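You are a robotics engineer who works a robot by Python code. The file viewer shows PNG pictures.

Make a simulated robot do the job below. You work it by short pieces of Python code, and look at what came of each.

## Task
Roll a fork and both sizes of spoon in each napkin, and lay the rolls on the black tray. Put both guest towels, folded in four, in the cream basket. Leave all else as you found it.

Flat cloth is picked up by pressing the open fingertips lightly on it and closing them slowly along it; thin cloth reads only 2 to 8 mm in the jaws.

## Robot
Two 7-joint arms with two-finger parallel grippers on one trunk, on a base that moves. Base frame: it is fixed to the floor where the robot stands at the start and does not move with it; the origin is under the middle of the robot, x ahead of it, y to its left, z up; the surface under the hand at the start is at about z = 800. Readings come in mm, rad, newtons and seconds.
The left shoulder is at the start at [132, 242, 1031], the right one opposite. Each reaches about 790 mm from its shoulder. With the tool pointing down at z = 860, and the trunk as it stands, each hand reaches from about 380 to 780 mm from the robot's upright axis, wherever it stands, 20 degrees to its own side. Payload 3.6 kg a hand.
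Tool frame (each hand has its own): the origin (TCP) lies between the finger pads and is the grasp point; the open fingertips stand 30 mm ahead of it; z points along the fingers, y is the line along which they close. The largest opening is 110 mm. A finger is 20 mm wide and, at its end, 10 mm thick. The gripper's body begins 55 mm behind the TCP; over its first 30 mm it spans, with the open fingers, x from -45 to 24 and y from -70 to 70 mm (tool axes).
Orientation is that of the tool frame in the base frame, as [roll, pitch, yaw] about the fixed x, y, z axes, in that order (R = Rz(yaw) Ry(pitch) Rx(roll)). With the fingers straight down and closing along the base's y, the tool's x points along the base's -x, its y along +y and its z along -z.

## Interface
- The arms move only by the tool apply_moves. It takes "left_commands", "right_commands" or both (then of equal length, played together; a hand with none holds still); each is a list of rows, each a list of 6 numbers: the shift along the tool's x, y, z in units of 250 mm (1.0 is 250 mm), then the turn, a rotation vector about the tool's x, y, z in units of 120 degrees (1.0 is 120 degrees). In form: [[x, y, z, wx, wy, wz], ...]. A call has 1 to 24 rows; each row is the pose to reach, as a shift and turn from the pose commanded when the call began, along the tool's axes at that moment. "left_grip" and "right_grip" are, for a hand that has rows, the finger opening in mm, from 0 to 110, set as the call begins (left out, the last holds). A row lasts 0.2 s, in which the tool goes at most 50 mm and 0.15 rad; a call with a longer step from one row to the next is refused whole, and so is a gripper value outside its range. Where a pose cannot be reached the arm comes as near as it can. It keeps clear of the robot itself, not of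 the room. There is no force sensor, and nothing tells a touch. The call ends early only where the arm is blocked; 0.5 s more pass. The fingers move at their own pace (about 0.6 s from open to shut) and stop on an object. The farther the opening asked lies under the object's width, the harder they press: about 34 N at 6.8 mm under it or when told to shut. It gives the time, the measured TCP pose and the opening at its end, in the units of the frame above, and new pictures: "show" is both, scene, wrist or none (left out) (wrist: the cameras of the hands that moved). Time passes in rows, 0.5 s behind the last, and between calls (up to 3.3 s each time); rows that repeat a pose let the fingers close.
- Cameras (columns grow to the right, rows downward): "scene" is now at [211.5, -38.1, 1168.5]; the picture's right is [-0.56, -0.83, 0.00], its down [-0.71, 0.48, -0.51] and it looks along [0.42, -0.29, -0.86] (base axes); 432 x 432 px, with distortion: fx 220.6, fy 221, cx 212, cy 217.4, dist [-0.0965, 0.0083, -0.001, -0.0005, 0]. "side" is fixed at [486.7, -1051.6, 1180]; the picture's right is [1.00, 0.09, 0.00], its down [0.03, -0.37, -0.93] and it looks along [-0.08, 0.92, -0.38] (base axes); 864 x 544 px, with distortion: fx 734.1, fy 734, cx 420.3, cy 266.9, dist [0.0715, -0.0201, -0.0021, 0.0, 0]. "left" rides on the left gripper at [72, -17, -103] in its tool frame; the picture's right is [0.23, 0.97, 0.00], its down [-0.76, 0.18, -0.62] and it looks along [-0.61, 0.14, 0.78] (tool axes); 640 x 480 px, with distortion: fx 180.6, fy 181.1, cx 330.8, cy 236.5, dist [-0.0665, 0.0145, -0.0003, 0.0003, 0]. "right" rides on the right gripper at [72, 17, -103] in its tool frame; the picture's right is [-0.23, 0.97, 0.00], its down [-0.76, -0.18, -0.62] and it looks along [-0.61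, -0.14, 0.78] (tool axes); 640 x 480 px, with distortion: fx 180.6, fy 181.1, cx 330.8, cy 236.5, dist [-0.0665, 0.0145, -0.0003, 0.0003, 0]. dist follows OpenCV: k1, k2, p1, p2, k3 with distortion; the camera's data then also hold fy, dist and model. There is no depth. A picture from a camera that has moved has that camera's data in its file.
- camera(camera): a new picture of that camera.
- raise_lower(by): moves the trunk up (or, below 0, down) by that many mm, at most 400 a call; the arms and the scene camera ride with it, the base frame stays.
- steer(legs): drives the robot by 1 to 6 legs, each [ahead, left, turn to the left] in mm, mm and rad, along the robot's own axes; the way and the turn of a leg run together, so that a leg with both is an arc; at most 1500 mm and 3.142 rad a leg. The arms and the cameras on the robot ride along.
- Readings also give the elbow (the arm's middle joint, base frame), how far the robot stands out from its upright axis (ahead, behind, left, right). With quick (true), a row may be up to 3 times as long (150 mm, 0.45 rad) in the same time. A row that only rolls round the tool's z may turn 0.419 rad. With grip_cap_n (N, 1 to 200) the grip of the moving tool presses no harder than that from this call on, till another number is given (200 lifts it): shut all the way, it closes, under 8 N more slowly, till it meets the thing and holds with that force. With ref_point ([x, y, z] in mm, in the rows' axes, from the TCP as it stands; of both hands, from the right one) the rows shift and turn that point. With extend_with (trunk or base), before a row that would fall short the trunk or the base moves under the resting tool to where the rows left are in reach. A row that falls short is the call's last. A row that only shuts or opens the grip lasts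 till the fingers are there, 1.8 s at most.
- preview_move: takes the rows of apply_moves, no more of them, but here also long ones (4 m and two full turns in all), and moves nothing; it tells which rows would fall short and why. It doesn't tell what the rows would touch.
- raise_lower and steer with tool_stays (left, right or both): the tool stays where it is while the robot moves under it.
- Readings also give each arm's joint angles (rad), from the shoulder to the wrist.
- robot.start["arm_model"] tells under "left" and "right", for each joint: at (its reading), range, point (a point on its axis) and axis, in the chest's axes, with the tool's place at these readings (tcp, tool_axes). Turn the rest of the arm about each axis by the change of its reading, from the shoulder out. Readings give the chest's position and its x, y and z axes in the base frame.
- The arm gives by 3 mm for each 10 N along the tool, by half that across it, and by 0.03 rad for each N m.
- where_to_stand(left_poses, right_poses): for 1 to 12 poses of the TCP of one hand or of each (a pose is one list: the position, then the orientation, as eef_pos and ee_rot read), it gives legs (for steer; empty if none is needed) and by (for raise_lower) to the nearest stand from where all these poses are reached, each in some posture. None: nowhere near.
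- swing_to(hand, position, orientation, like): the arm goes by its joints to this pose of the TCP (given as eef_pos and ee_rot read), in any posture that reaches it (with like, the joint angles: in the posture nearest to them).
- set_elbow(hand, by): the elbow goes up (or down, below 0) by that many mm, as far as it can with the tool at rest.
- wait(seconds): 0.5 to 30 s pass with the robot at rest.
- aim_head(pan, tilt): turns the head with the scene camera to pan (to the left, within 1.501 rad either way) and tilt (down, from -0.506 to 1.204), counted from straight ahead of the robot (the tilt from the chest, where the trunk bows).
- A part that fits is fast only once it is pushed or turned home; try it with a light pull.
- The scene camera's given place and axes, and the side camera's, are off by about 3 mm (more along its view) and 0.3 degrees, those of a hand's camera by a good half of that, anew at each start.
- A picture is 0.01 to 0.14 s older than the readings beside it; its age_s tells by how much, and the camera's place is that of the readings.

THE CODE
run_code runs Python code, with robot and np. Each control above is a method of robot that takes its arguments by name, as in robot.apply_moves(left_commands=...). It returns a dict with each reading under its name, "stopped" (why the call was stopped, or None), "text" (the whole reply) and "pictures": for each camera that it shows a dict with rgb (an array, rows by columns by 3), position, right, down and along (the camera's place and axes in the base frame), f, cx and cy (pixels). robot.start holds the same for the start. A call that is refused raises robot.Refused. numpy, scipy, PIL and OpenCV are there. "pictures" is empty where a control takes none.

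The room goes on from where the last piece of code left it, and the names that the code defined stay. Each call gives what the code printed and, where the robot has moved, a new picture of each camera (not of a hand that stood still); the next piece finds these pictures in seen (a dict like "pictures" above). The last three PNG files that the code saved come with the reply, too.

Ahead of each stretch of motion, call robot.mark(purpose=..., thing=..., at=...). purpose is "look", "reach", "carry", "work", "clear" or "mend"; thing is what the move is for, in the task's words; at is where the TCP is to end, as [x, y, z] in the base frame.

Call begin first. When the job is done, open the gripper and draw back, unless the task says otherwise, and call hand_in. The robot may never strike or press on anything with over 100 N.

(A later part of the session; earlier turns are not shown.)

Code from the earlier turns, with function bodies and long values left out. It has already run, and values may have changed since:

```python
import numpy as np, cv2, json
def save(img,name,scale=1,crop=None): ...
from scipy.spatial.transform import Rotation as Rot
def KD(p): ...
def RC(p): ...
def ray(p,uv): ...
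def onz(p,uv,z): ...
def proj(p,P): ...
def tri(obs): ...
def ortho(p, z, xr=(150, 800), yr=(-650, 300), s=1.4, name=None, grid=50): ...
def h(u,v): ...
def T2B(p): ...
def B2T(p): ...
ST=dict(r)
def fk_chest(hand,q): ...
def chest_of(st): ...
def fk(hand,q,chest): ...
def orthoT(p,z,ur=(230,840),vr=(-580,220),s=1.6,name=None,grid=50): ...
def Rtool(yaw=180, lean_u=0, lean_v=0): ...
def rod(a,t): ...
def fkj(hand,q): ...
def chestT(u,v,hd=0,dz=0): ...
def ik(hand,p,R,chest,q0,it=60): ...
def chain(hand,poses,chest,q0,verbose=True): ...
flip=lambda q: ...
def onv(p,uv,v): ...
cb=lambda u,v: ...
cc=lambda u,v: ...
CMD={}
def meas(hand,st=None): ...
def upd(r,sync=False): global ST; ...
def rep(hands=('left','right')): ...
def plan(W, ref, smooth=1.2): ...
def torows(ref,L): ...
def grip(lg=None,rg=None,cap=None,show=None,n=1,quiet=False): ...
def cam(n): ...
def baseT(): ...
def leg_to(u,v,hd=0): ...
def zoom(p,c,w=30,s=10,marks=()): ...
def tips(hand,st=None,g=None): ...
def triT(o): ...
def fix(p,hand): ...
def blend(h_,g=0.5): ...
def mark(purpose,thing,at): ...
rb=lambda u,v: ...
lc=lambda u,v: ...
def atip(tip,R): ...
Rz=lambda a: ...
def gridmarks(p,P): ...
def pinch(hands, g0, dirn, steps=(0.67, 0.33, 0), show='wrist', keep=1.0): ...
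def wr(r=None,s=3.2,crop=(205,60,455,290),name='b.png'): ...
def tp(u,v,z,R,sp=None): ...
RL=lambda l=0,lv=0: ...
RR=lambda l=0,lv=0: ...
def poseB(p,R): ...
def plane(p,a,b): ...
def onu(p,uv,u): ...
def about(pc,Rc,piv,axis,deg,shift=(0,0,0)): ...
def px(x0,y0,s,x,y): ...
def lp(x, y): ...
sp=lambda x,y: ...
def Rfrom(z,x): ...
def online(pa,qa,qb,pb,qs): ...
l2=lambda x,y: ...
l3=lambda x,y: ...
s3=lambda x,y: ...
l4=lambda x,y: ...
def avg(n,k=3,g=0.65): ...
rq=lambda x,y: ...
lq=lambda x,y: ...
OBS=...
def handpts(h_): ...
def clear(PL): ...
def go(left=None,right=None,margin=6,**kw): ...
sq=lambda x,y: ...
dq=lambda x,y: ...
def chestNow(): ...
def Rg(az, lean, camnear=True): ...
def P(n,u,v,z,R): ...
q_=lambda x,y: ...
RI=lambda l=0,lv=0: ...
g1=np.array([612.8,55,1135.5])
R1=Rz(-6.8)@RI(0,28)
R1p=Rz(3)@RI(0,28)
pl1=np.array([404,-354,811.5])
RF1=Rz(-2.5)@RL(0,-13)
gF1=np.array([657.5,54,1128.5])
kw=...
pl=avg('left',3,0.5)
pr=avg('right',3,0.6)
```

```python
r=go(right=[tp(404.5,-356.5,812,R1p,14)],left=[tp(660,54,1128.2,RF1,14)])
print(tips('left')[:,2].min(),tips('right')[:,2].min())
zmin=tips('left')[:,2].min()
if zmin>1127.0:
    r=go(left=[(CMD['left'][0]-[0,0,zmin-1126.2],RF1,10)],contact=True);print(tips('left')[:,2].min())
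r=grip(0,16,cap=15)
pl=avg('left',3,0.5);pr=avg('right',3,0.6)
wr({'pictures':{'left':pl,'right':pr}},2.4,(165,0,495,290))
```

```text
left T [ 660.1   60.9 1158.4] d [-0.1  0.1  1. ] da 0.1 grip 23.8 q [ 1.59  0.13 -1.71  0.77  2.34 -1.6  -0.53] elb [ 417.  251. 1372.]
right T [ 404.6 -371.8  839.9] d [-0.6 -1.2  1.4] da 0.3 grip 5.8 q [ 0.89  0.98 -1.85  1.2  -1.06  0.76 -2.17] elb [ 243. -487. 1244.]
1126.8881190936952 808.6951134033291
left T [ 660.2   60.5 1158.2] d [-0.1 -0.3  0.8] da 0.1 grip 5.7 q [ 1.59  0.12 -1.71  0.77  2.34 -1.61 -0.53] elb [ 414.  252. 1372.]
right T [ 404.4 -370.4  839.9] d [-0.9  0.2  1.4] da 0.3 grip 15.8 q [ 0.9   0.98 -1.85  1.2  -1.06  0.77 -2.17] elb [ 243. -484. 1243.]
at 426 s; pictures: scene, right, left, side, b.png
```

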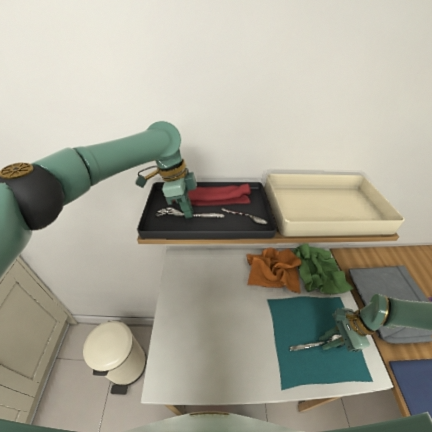

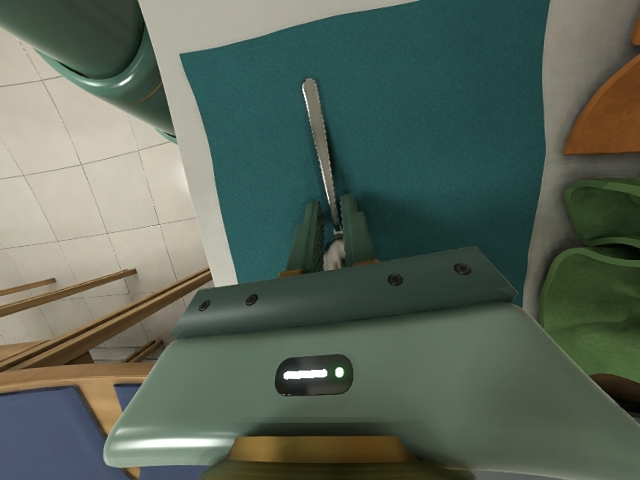

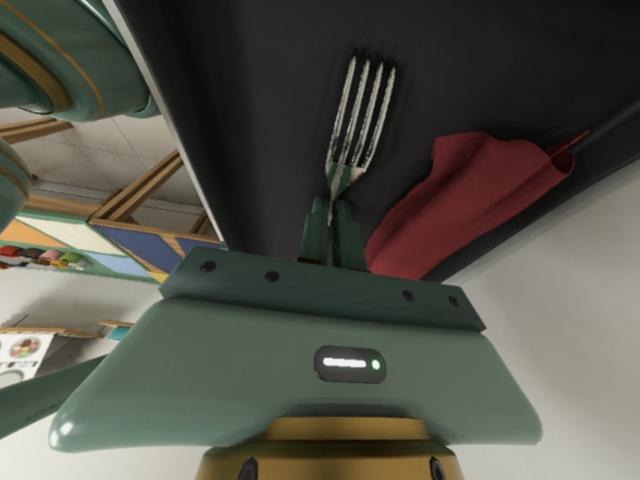

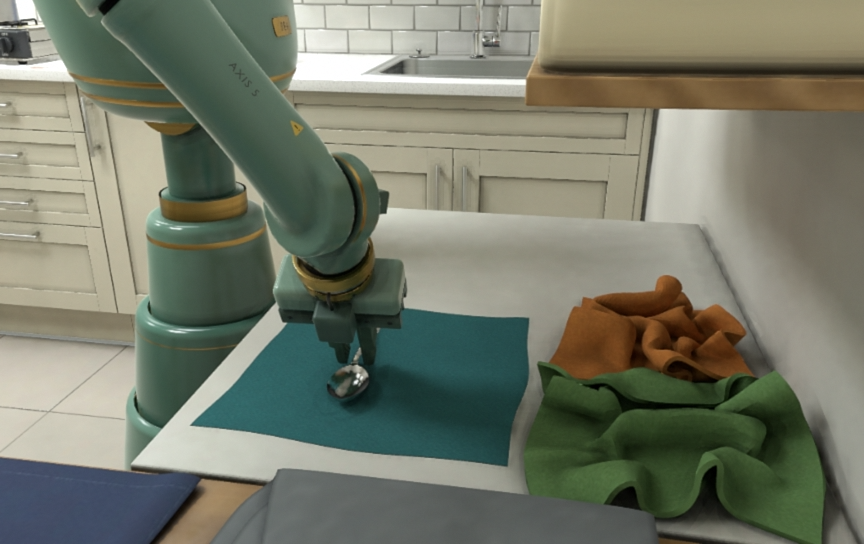

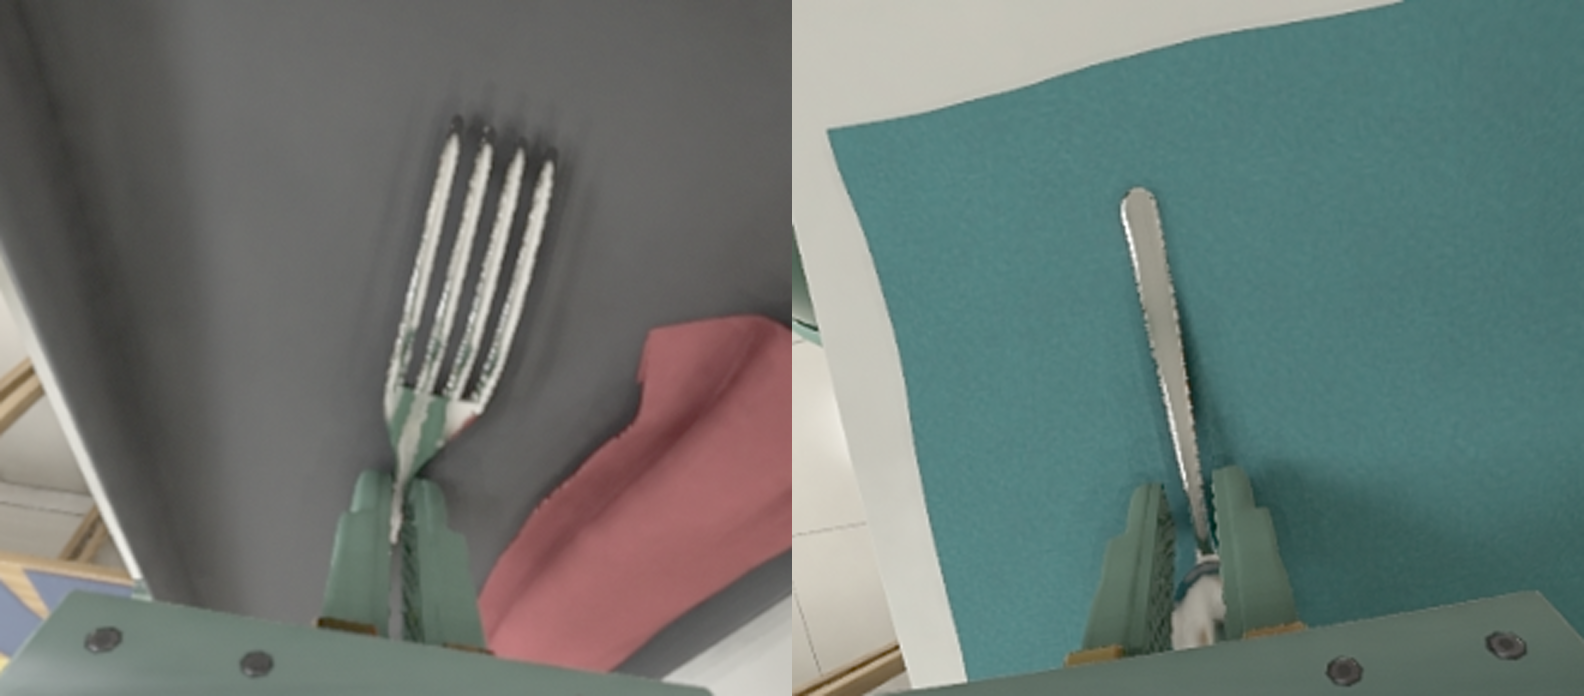

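```python
RS1=Rz(-30.4)@RI(0,10);gS1=np.array([644,-107,1133])
mark('reach','small spoon on the tray',atip(gS1,RS1))
kw=dict(right=[tp(404,-366,838,R1p,24),tp(410,-345,900,RI(0,26)),tp(435,-260,1080,RI(0,20)),tp(500,-170,1180,Rz(-14)@RI(0,15)),tp(620,-118,1190,Rz(-28)@RI(0,10)),tp(*(gS1+[0,0,22]),RS1,32)],
        left=[tp(660,55,1150,RF1,14),tp(650,62,1180,RF1,30),tp(600,85,1195,RF1),tp(560,100,1197,RL(0,-13)),tp(535,105,1197,RL(0,-13)),tp(530,105,1197,RL(0,-13))],rg=22)
go(**kw,dry=True)
r=go(**kw)
pl=avg('left',3,0.5);pr=avg('right',3,0.5)
wr({'pictures':{'left':pl,'right':pr}},2.4,(165,0,495,290))
orthoT(pr,1137,(600,720),(-170,-20),5,'o1.png',10);
```

```text
clearance {'left': (62.3, 'body', 'tray front', 0), 'right': (56.8, 'box', 'basket left', 16)}
17 rows; every row is in reach
left T [ 530.5  113.5 1224.9] d [ 0.5  1.8 -1.3] da 0.4 grip 6.2 q [ 1.83  0.61 -1.78  1.71  2.3  -1.5  -0.08] elb [ 368.  396. 1436.]
right T [ 640.2 -112.  1186.5] d [-1.2 -0.6  2. ] da 0.3 grip 21.7 q [ 1.74  0.34 -1.85  1.17 -1.74  1.48 -0.69] elb [ 403. -323. 1411.]
at 430 s; pictures: scene, right, left, side, b.png, o1.png
```

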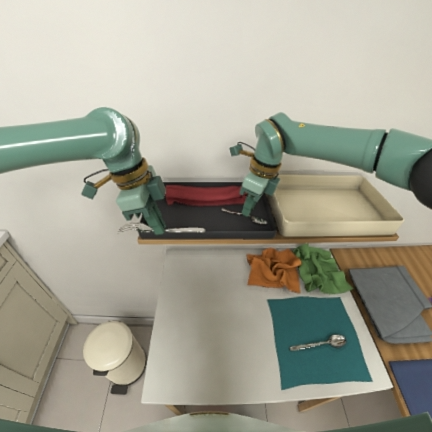

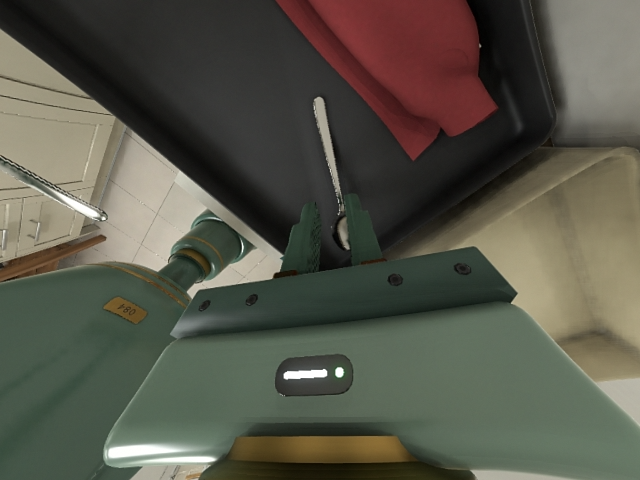

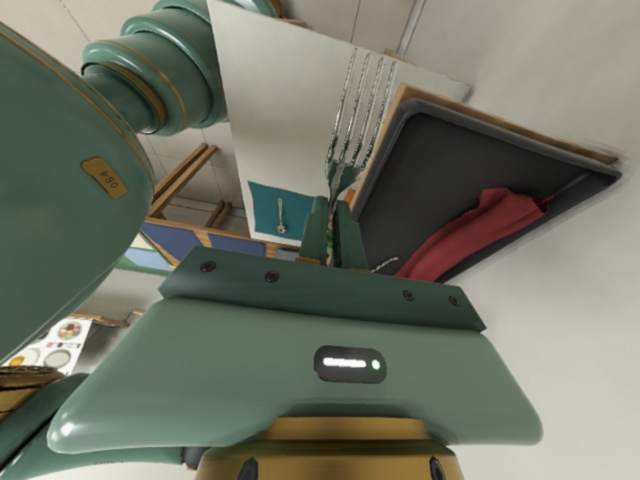

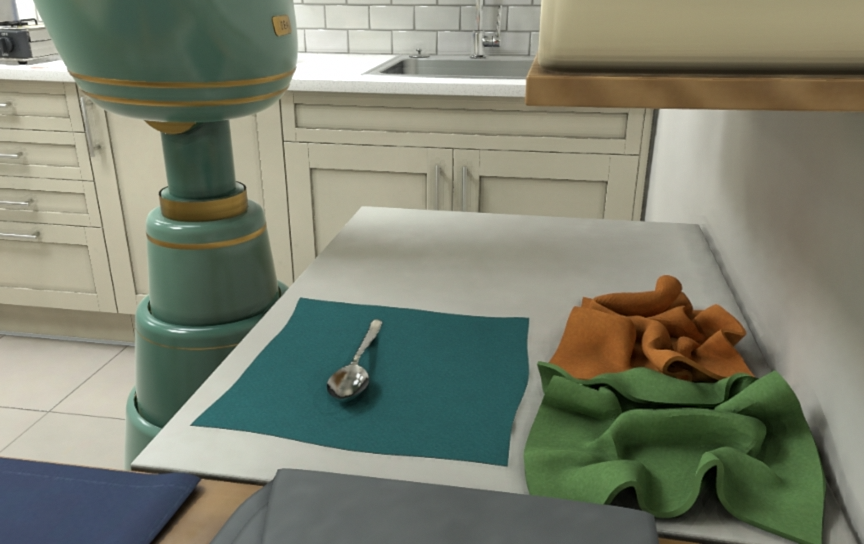

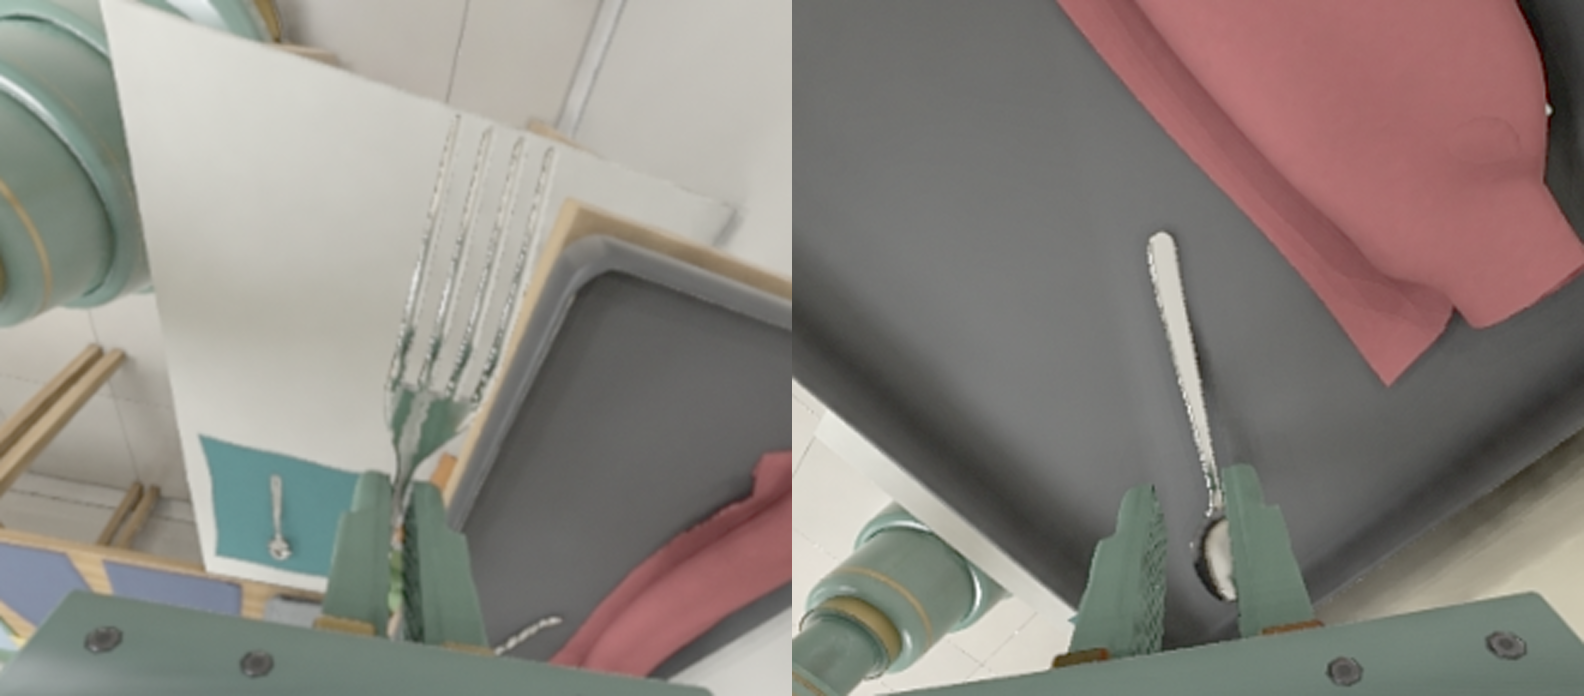

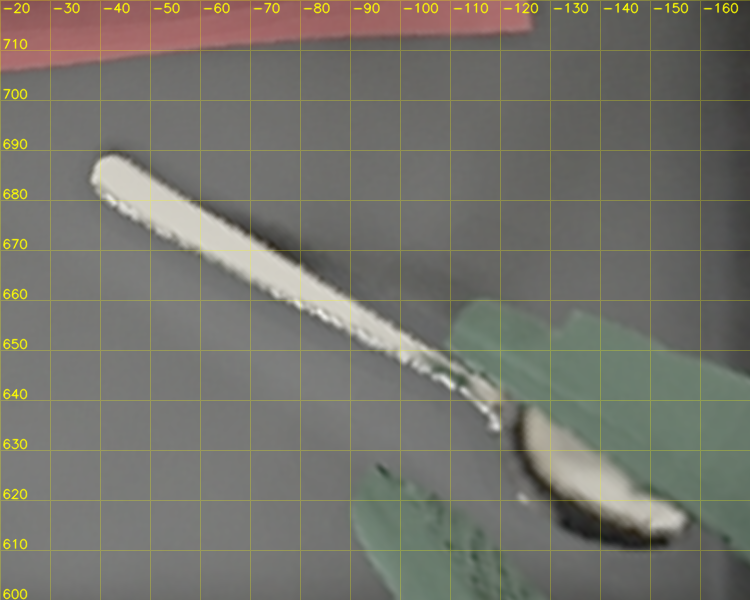

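```python
r=go(right=[tp(647.5,-106.5,1132.3,RS1,14)])
print(tips('right')[:,2].min())
r=grip(rg=0,cap=15)
if 3<ST['right_grip_width']<8:
    mark('carry','small spoon and fork onto the teal napkin',(405,-372,852))
    r=go(right=[tp(647,-107,1158,RS1,20),tp(625,-112,1190,Rz(-25)@RI(0,10),34),tp(530,-125,1197,RI(0,10))])
ql=np.array(ST['left_joint angles']);qr=np.array(ST['right_joint angles'])
def chestB(u,v,hd,off=73,z=1128,bow=12):
    Z=Rz(hd);return np.array([u,v,0])+Z@np.array([off,0,z]),Z@Rot.from_euler('y',bow,degrees=True).as_matrix()
for (u,v,hd) in[(-40,-225,-12),(-40,-225,0)]:
    print('---',u,v,hd);cT=chestB(u,v,hd)
    chain('left',[P('pre',430,-200,940,RL(0,-13)),P('fork',427,-343,806,RL(0,-13)),P('A',322,-264,800,RL(0)),P('A2',445,-264,829,RL(-25)),P('B',544,-264,800,RL(0)),P('Bm',452,-264,891,RL(16)),P('B2',372,-264,811,RL(26)),P('ends',415,-220,801,RL(0)),P('up',425,-130,960,RL(12))],cT,ql)
    chain('right',[P('pre',400,-440,940,RI(0,10)),P('S1',405,-370,823,RI(0,10)),P('A',322,-428,800,RI(0)),P('A2',445,-428,829,RI(-25)),P('B',544,-428,800,RI(0)),P('Bm',452,-428,891,RI(16)),P('B2',372,-428,811,RI(26)),P('ends',415,-472,801,RI(0)),P('up',425,-380,960,RI(12))],cT,qr)
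```

```text
right T [ 645.9 -111.5 1161.8] d [ 1.1 -0.5 -0. ] da 0.2 grip 21.7 q [ 1.69  0.33 -1.85  1.13 -1.74  1.44 -0.7 ] elb [ 404. -317. 1400.]
1130.4528352578463
right T [ 645.9 -112.  1161.8] d [ 1. -1. -0.] da 0.3 grip 4.8 q [ 1.69  0.33 -1.85  1.13 -1.74  1.44 -0.7 ] elb [ 404. -317. 1400.]
right T [ 531.6 -130.2 1224. ] d [ 1.6  0.  -2.5] da 0.4 grip 4.8 q [ 1.88  0.61 -1.84  1.71 -1.71  1.52 -0.99] elb [ 364. -396. 1447.]
--- -40 -225 -12
l pre            err    0   0 q [ 2.1  0.8 -1.8  2.1  2.2 -1.4  0.3] elb [ 374.  132. 1187.] wr [ 430. -150. 1154.]
l fork           err    0   0 q [ 1.8  0.3 -1.9  1.7  1.8 -1.2  0.4] elb [ 413.  -18. 1107.] wr [ 427. -293. 1020.]
l A              err    0   0 q [ 1.9  0.3 -2.   2.1  1.8 -1.4  0.8] elb [ 413.  -18. 1142.] wr [ 322. -264. 1020.]
l A2             err    0   0 q [ 1.8  0.3 -1.9  1.3  2.6 -1.7  0.1] elb [ 413.  -18. 1117.] wr [ 538. -264. 1028.]
l B              err    0   0 q [ 1.8  0.2 -1.9  1.2  2.1 -1.5  0. ] elb [ 413.  -24. 1114.] wr [ 544. -264. 1020.]
l Bm             err    0   0 q [ 2.1  0.3 -2.   1.9  1.9 -1.4  0.7] elb [ 398.    0. 1221.] wr [ 391. -264. 1103.]
l B2             err    0   0 q [ 2.1  0.1 -2.2  2.2  1.5 -1.4  1.3] elb [ 397.  -78. 1195.] wr [ 276. -264. 1009.]
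l ends           err    0   0 q [ 2.   0.4 -2.2  1.9  1.9 -1.2  0.4] elb [ 408.   26. 1174.] wr [ 415. -220. 1021.]
l up             err    0   0 q [ 2.5  0.7 -2.2  2.3  2.1 -1.4  0.4] elb [ 334.  139. 1273.] wr [ 379. -130. 1175.]
r pre            err    0   0 q [ 2.   0.7 -1.8  1.9 -1.7  1.6 -1.1] elb [ 215. -699. 1186.] wr [ 400. -478. 1157.]
r S1             err    0   0 q [ 1.8  0.4 -1.9  1.8 -1.9  1.3 -0.8] elb [ 264. -648. 1121.] wr [ 405. -408. 1040.]
r A              err    0   0 q [ 1.9  0.6 -2.   2.1 -2.1  1.4 -0.6] elb [ 240. -681. 1133.] wr [ 322. -428. 1020.]
r A2             err    0   0 q [ 1.9  0.1 -2.1  1.  -1.6  1.9 -1.6] elb [ 303. -560. 1134.] wr [ 538. -428. 1028.]
r B              err    0   0 q [ 1.8  0.1 -2.   1.  -1.7  1.4 -1.4] elb [ 303. -557. 1116.] wr [ 544. -428. 1020.]
r Bm             err    0   0 q [ 2.1  0.5 -2.1  1.9 -2.   1.2 -0.7] elb [ 246. -652. 1213.] wr [ 391. -428. 1102.]
r B2             err    0   0 q [ 2.   0.5 -2.3  2.3 -2.7  1.2 -0.1] elb [ 249. -664. 1174.] wr [ 276. -428. 1009.]
r ends           err    0   0 q [ 2.1  0.4 -2.3  1.8 -1.7  1.1 -0.9] elb [ 256. -650. 1184.] wr [ 415. -472. 1021.]
r up             err    0   0 q [ 2.4  0.3 -2.1  1.9 -1.7  1.3 -0.7] elb [ 238. -610. 1280.] wr [ 379. -380. 1175.]
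--- -40 -225 0
l pre            err    0   0 q [ 2.   0.4 -1.7  1.8  2.2 -1.4  0.2] elb [ 340.  123. 1186.] wr [ 430. -150. 1154.]
l fork           err    0   0 q [ 1.7 -0.  -1.8  1.4  1.9 -1.3  0.2] elb [ 362.  -22. 1097.] wr [ 427. -293. 1020.]
l A              err    0   0 q [ 1.9  0.  -2.   1.9  1.9 -1.3  0.7] elb [ 364.   -4. 1141.] wr [ 322. -264. 1020.]
l A2             err    0   0 q [ 1.7 -0.1 -1.8  0.9  2.7 -1.9 -0. ] elb [ 357.  -48. 1094.] wr [ 538. -264. 1028.]
l B              err    0   0 q [ 1.7 -0.1 -1.9  0.8  2.2 -1.6 -0.2] elb [ 355.  -56. 1089.] wr [ 544. -264. 1020.]
l Bm             err    0   0 q [ 2.1  0.  -2.   1.7  1.9 -1.4  0.5] elb [ 354.    4. 1205.] wr [ 391. -264. 1103.]
l B2             err    0   0 q [ 2.  -0.1 -2.2  2.   1.5 -1.4  1.1] elb [ 353.  -47. 1184.] wr [ 276. -264. 1009.]
l ends           err    0   0 q [ 1.9  0.1 -2.1  1.7  2.  -1.3  0.3] elb [ 363.   31. 1156.] wr [ 415. -220. 1021.]
l up             err    0   0 q [ 2.3  0.5 -2.   2.   2.1 -1.4  0.3] elb [ 304.  134. 1268.] wr [ 379. -130. 1175.]
r pre            err    0   0 q [ 2.1  1.  -1.9  2.1 -1.8  1.6 -1. ] elb [ 235. -715. 1178.] wr [ 400. -478. 1157.]
r S1             err    0   0 q [ 1.8  0.8 -1.9  2.  -2.   1.3 -0.7] elb [ 297. -662. 1126.] wr [ 405. -408. 1040.]
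r A              err    0   0 q [ 1.9  0.9 -2.1  2.3 -2.3  1.4 -0.5] elb [ 271. -691. 1130.] wr [ 322. -428. 1020.]
r A2             err    0   0 q [ 1.9  0.5 -2.1  1.4 -1.6  1.7 -1.4] elb [ 335. -598. 1146.] wr [ 538. -428. 1028.]
r B              err    0   0 q [ 1.9  0.5 -2.1  1.4 -1.8  1.4 -1.2] elb [ 337. -596. 1133.] wr [ 544. -428. 1020.]
r Bm             err    0   0 q [ 2.2  0.8 -2.1  2.1 -2.1  1.3 -0.6] elb [ 274. -673. 1202.] wr [ 391. -428. 1102.]
r B2             err   15   4 q [ 2.   0.8 -2.3  2.4 -2.7  1.4 -0.2] elb [ 278. -680. 1163.] wr [ 297. -427. 1025.]
r ends           err    0   0 q [ 2.   0.8 -2.3  2.  -1.9  1.2 -0.8] elb [ 277. -681. 1167.] wr [ 415. -472. 1021.]
r up             err    0   0 q [ 2.3  0.7 -2.1  2.1 -1.9  1.4 -0.6] elb [ 279. -640. 1253.] wr [ 379. -380. 1175.]
at 435 s; pictures: scene, right, side
```

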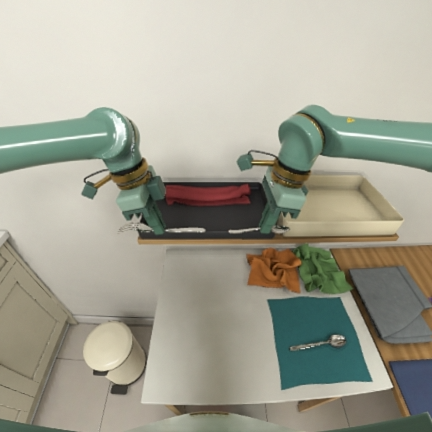

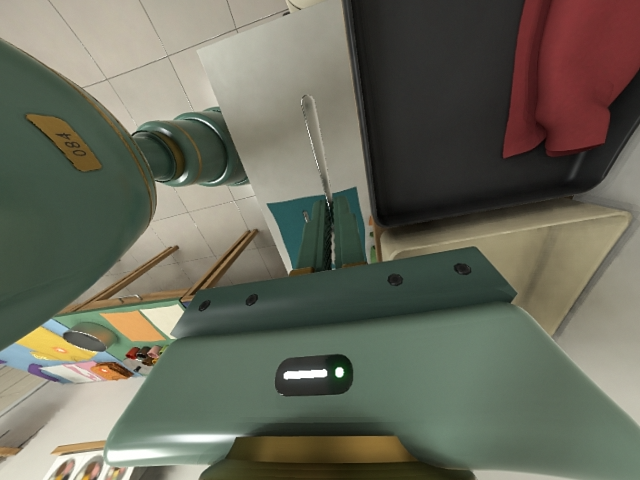

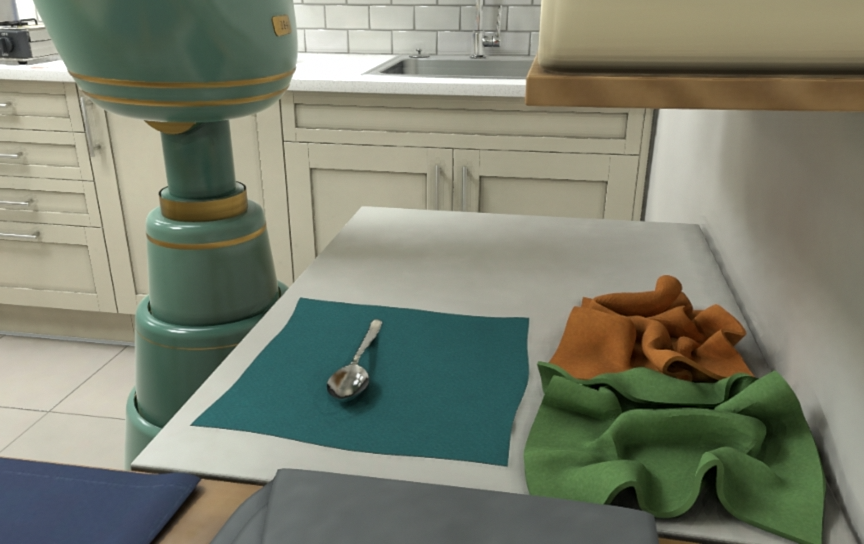

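```python
r=upd(robot.steer(legs=[leg_to(-45,-212,-9)]),sync=True);print(r['stopped'],baseT());rep()
if not r['stopped'] and max(meas('left')[0][0],meas('right')[0][0])<450:
    r=upd(robot.raise_lower(by=-250),sync=True);print(r['stopped'],chestNow()[0].round());rep()
sc=cam('scene');save(sc,'a.png',2)
```

```text
None (np.float64(-63.194706567356185), np.float64(-204.95494398005076), np.float64(-9.691747807071476))
left T [ 410.3 -169.7 1225.8] d [0. 0. 0.] da 0.0 grip 6.2 q [ 1.83  0.61 -1.78  1.71  2.3  -1.5  -0.09] elb [ 297.  135. 1436.]
right T [ 373.3 -408.8 1224.6] d [0. 0. 0.] da 0.0 grip 4.8 q [ 1.88  0.61 -1.84  1.7  -1.71  1.52 -0.99] elb [ 165. -644. 1446.]
None [  10. -219. 1130.]
left T [ 410.4 -170.1  975.4] d [0. 0. 0.] da 0.0 grip 6.2 q [ 1.86  0.72 -1.56  1.98  2.22 -1.66  0.19] elb [ 350.  156. 1147.]
right T [ 372.8 -409.   974.9] d [0. 0. 0.] da 0.0 grip 4.8 q [ 1.94  0.72 -1.65  1.98 -1.89  1.66 -0.83] elb [ 206. -685. 1165.]
at 441 s; pictures: scene, right, left, side, a.png
```

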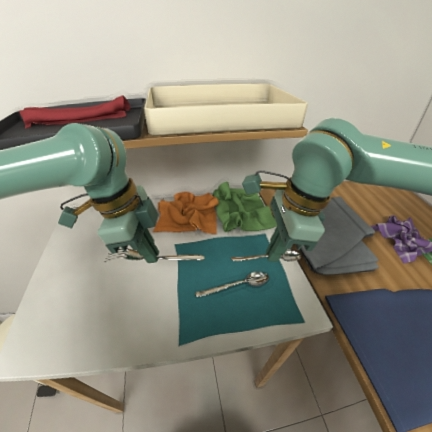

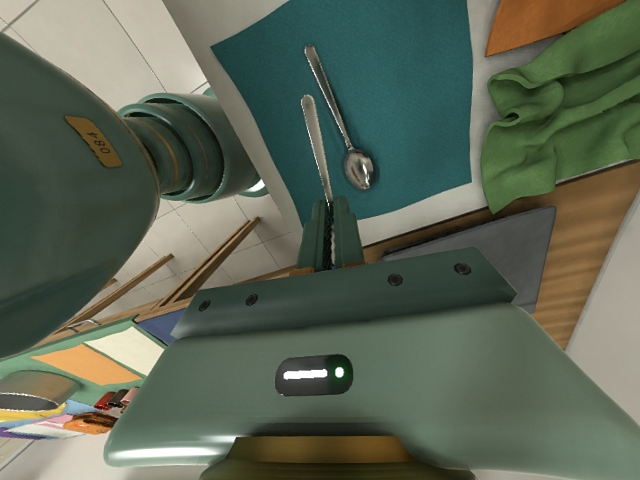

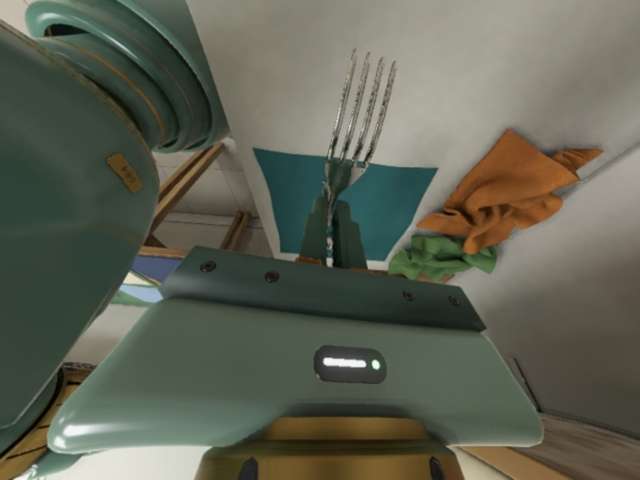

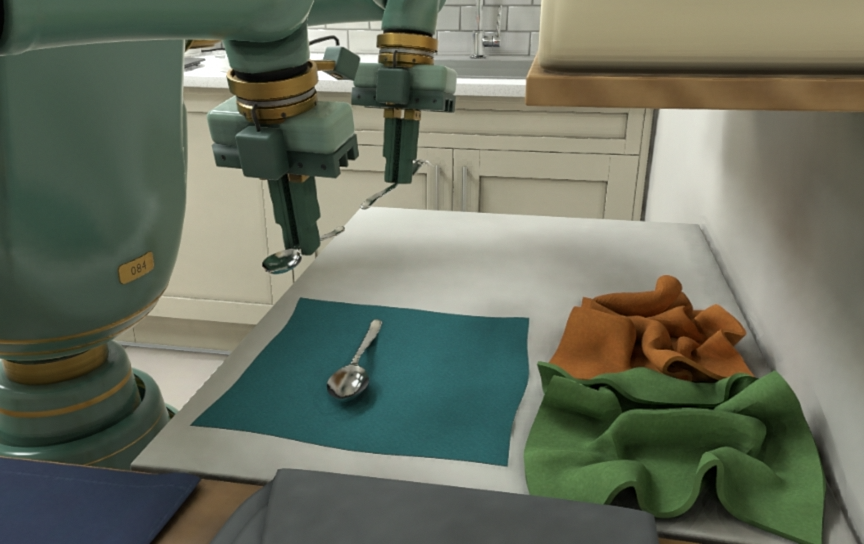

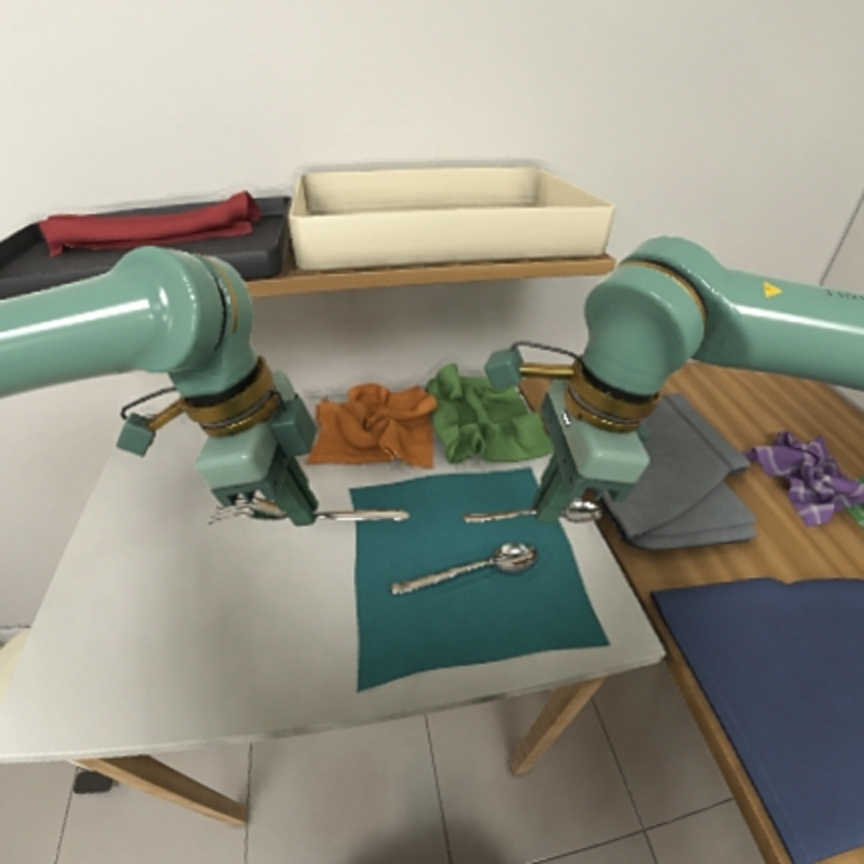

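```python
pr=avg('right',3,0.7);sd=cam('side')
orthoT(pr,812,(350,470),(-470,-230),4.5,'o1.png',10);orthoT(pr,801,(260,620),(-520,-180),2.6,'o2.png',20);orthoT(sd,801,(260,620),(-520,-180),2.6,'o3.png',20);
```

```text
at 441 s; pictures: o1.png, o2.png, o3.png
```

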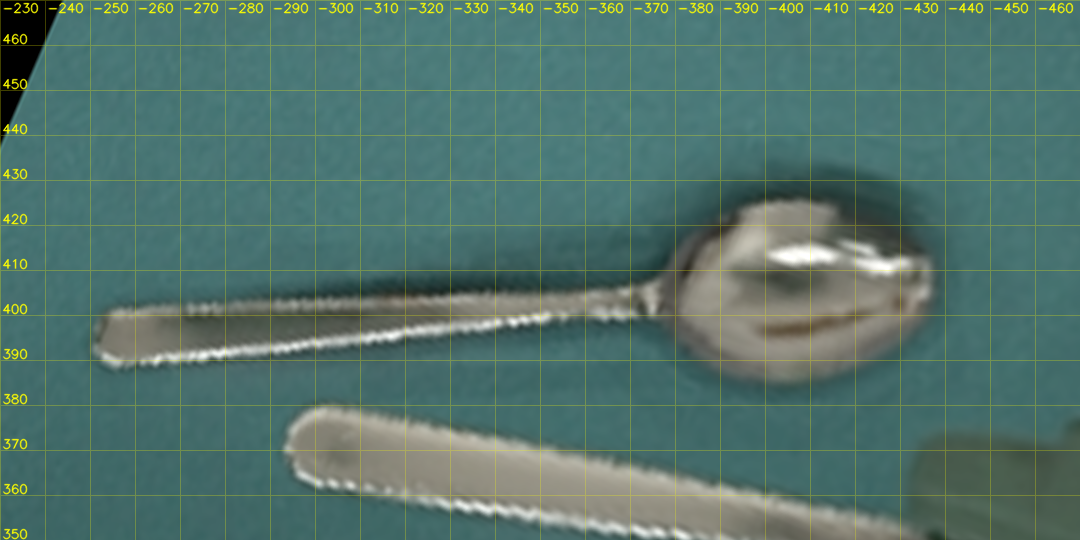

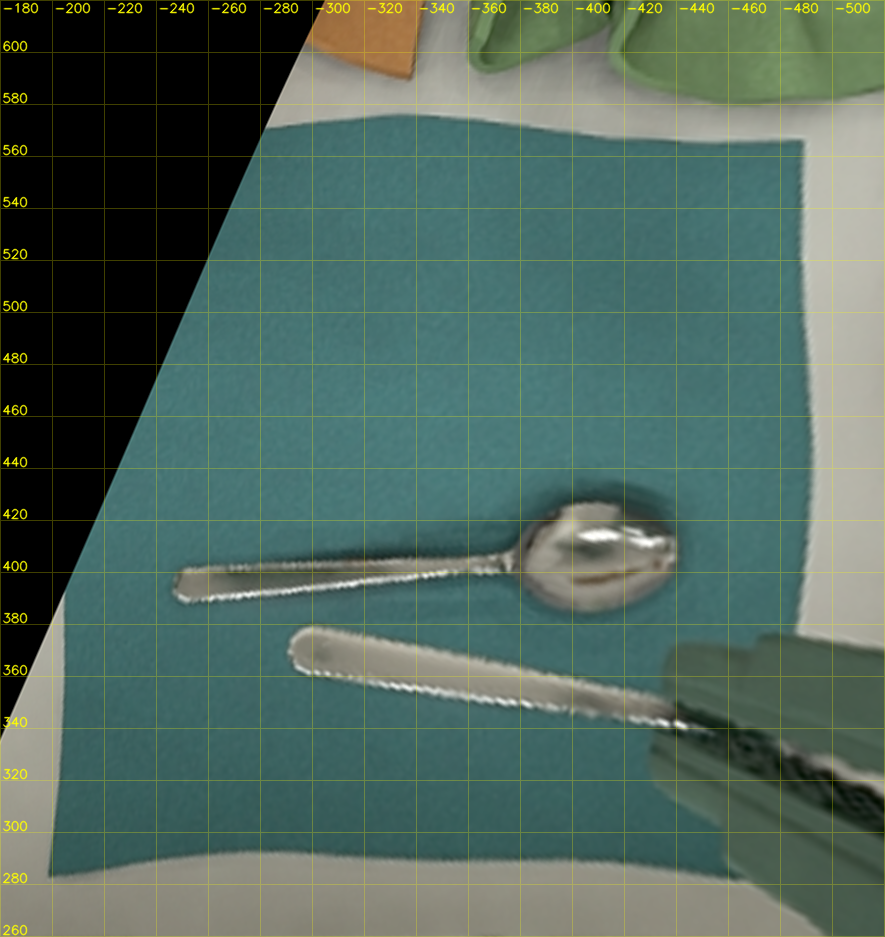

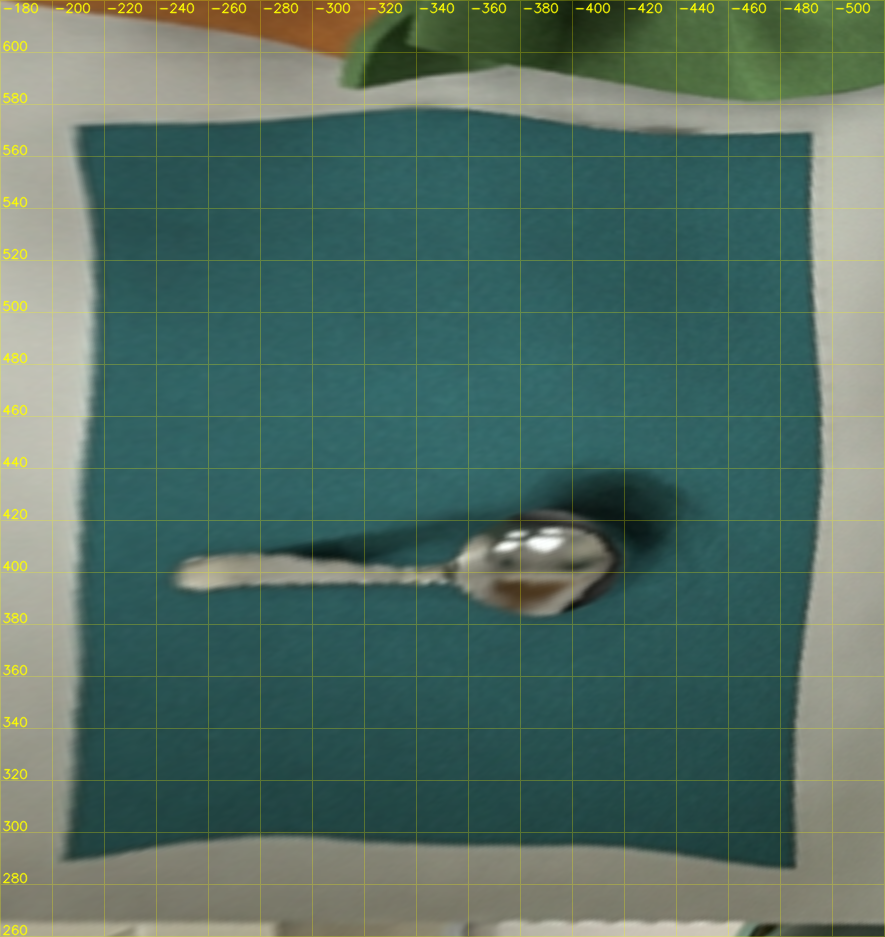

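```python
RS1p=Rz(-0.5)@RI(0,10);pS=np.array([407,-368,822.7])
RFp=Rz(3)@RL(0,-13);pF=np.array([429,-346,806.5])
mark('carry','small spoon onto the teal napkin',atip(pS,RS1p))
kw=dict(right=[tp(400,-375,865,RS1p),tp(*(pS+[0,0,12]),RS1p,26),tp(*pS,RS1p,12)],left=[tp(422,-178,890,RL(0,-13)),tp(427,-180,865,RFp),tp(428,-181,858,RFp)])
go(**kw,dry=True)
r=go(**kw)
r=grip(rg=14)
pr=avg('right',3,0.7);sd=cam('side')
orthoT(pr,812,(350,470),(-470,-230),4.5,'o1.png',10);save(sd,'a.png',5,(290,290,440,420))
```

```text
clearance {'left': (88.7, 'body', 'shelf', 0), 'right': (98.1, 'box', 'table', 5)}
6 rows; every row is in reach
left T [ 428.  -172.7  885.6] d [ 0.4  1.6 -1.6] da 0.4 grip 6.2 q [ 1.68  0.69 -1.63  1.94  1.92 -1.5   0.34] elb [ 351.  147. 1102.]
right T [ 405.  -373.5  853.8] d [-2.  -0.3  1.6] da 0.4 grip 4.8 q [ 1.7   0.54 -1.74  1.76 -2.    1.44 -0.93] elb [ 243. -643. 1100.]
right T [ 405.5 -373.7  853.5] d [-1.4 -0.5  1.3] da 0.3 grip 14.0 q [ 1.7   0.54 -1.74  1.76 -2.    1.44 -0.93] elb [ 242. -642. 1101.]
at 443 s; pictures: scene, right, left, side, o1.png, a.png
```

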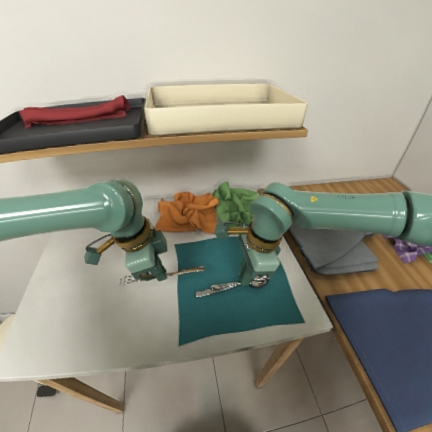

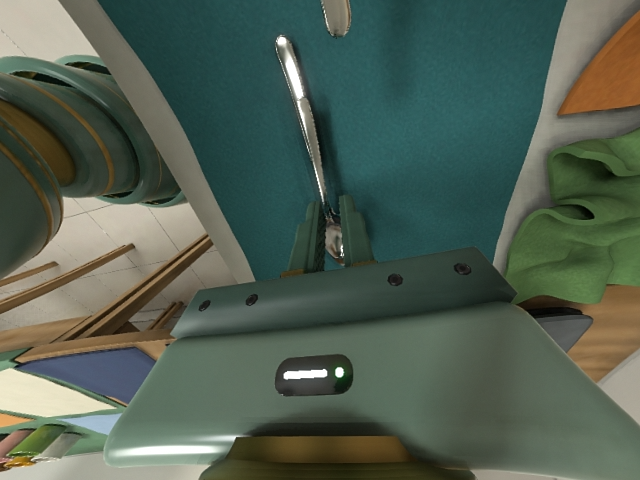

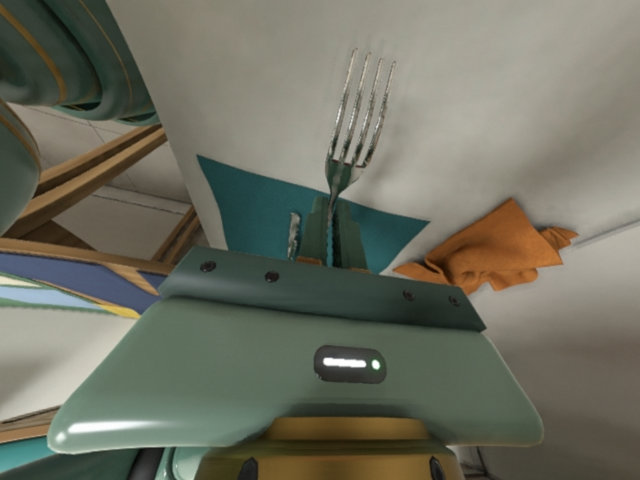

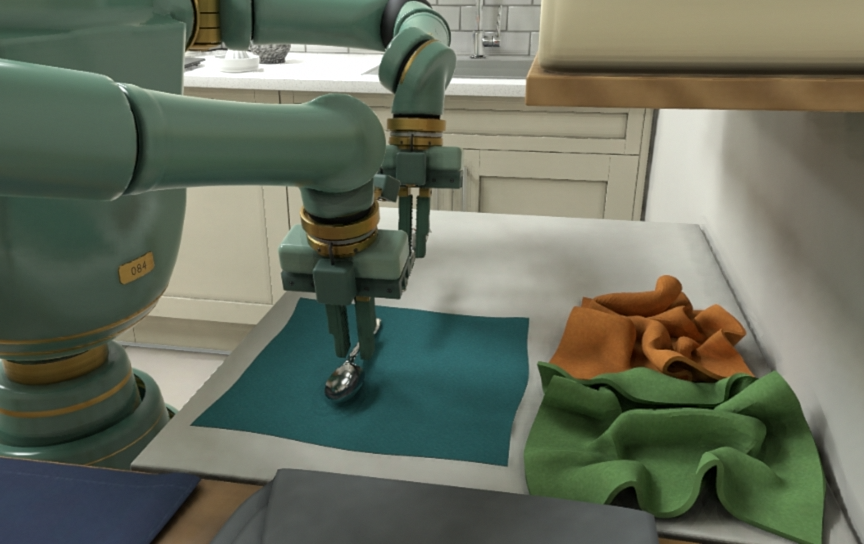

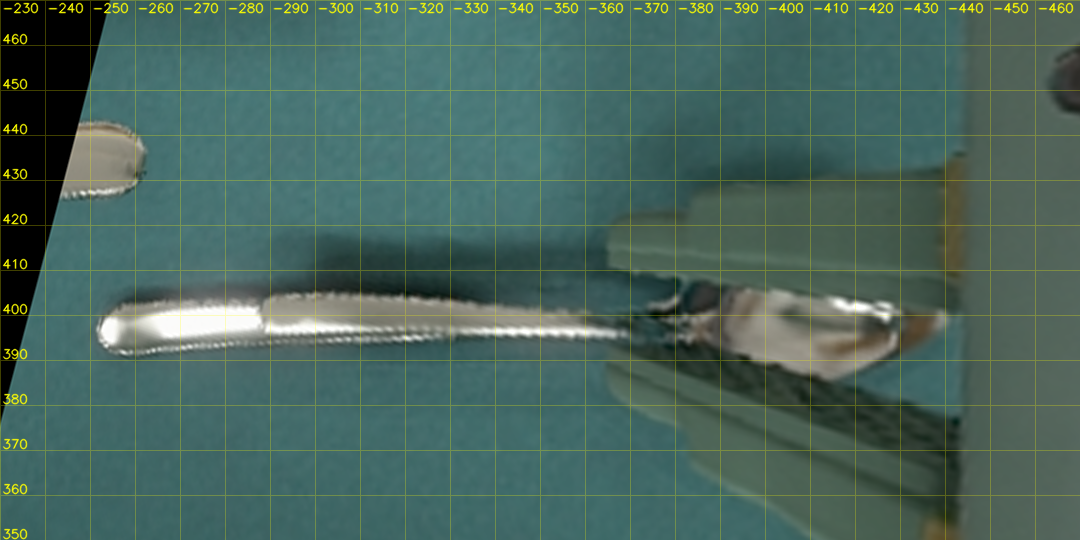

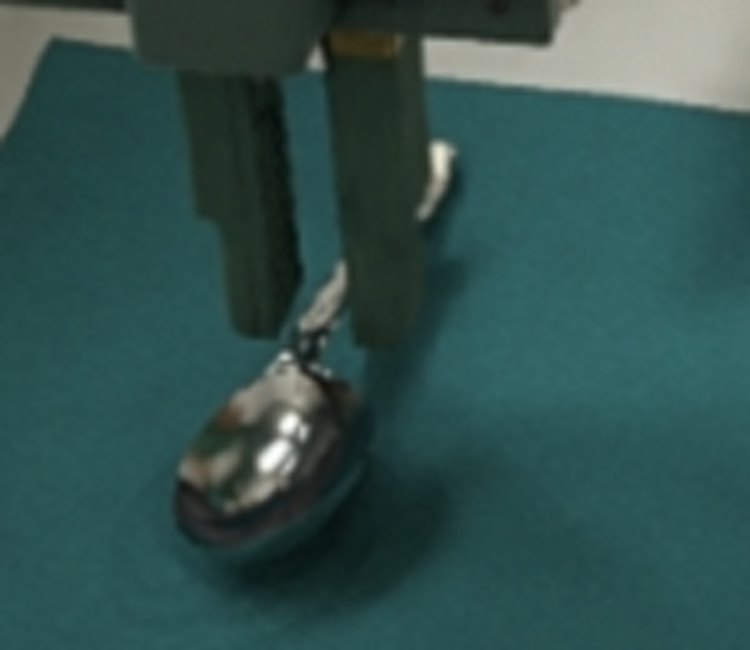

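```python
RFp=Rz(2)@RL(0,-13);pF=np.array([425,-348,807])
mark('carry','fork onto the teal napkin',atip(pF,RFp))
kw=dict(right=[tp(406,-371,846,RS1p,24),tp(365,-440,858,RI(0,6)),tp(328,-478,850,RI(0,3)),tp(325,-480,848,RI(0,2)),tp(324,-480,847,RI(0,2))],
        left=[tp(428,-183,858,RFp),tp(427,-235,853,RFp),tp(426,-318,840,RFp),tp(425,-347,824,RFp,26),tp(*pF,RFp,12)])
go(**kw,dry=True)
r=go(**kw)
print(tips('left')[:,2].min())
r=grip(lg=13)
pl=avg('left',3,0.7);sd=cam('side');sc=cam('scene')
orthoT(pl,805,(350,470),(-470,-230),4.5,'o1.png',10);save(sd,'a.png',5,(290,290,440,420))
```

```text
clearance {'left': (84.2, 'body', 'table', 8), 'right': (107.9, 'box', 'table', 0)}
9 rows; every row is in reach
left T [ 424.9 -343.8  837.2] d [ 0.2 -2.5  1. ] da 0.3 grip 6.2 q [ 1.58  0.15 -1.65  1.46  1.82 -1.44  0.38] elb [ 374.  -16. 1064.]
right T [ 324.6 -480.5  877.1] d [0.6 0.5 0.1] da 0.3 grip 14.0 q [ 1.84  0.9  -1.86  2.13 -2.11  1.57 -0.97] elb [ 163. -720. 1130.]
805.6548612099614
left T [ 425.4 -341.8  837.4] d [ 0.7 -0.6  1.2] da 0.3 grip 13.0 q [ 1.58  0.15 -1.65  1.46  1.82 -1.44  0.37] elb [ 374.  -16. 1064.]
at 447 s; pictures: scene, right, left, side, o1.png, a.png
```

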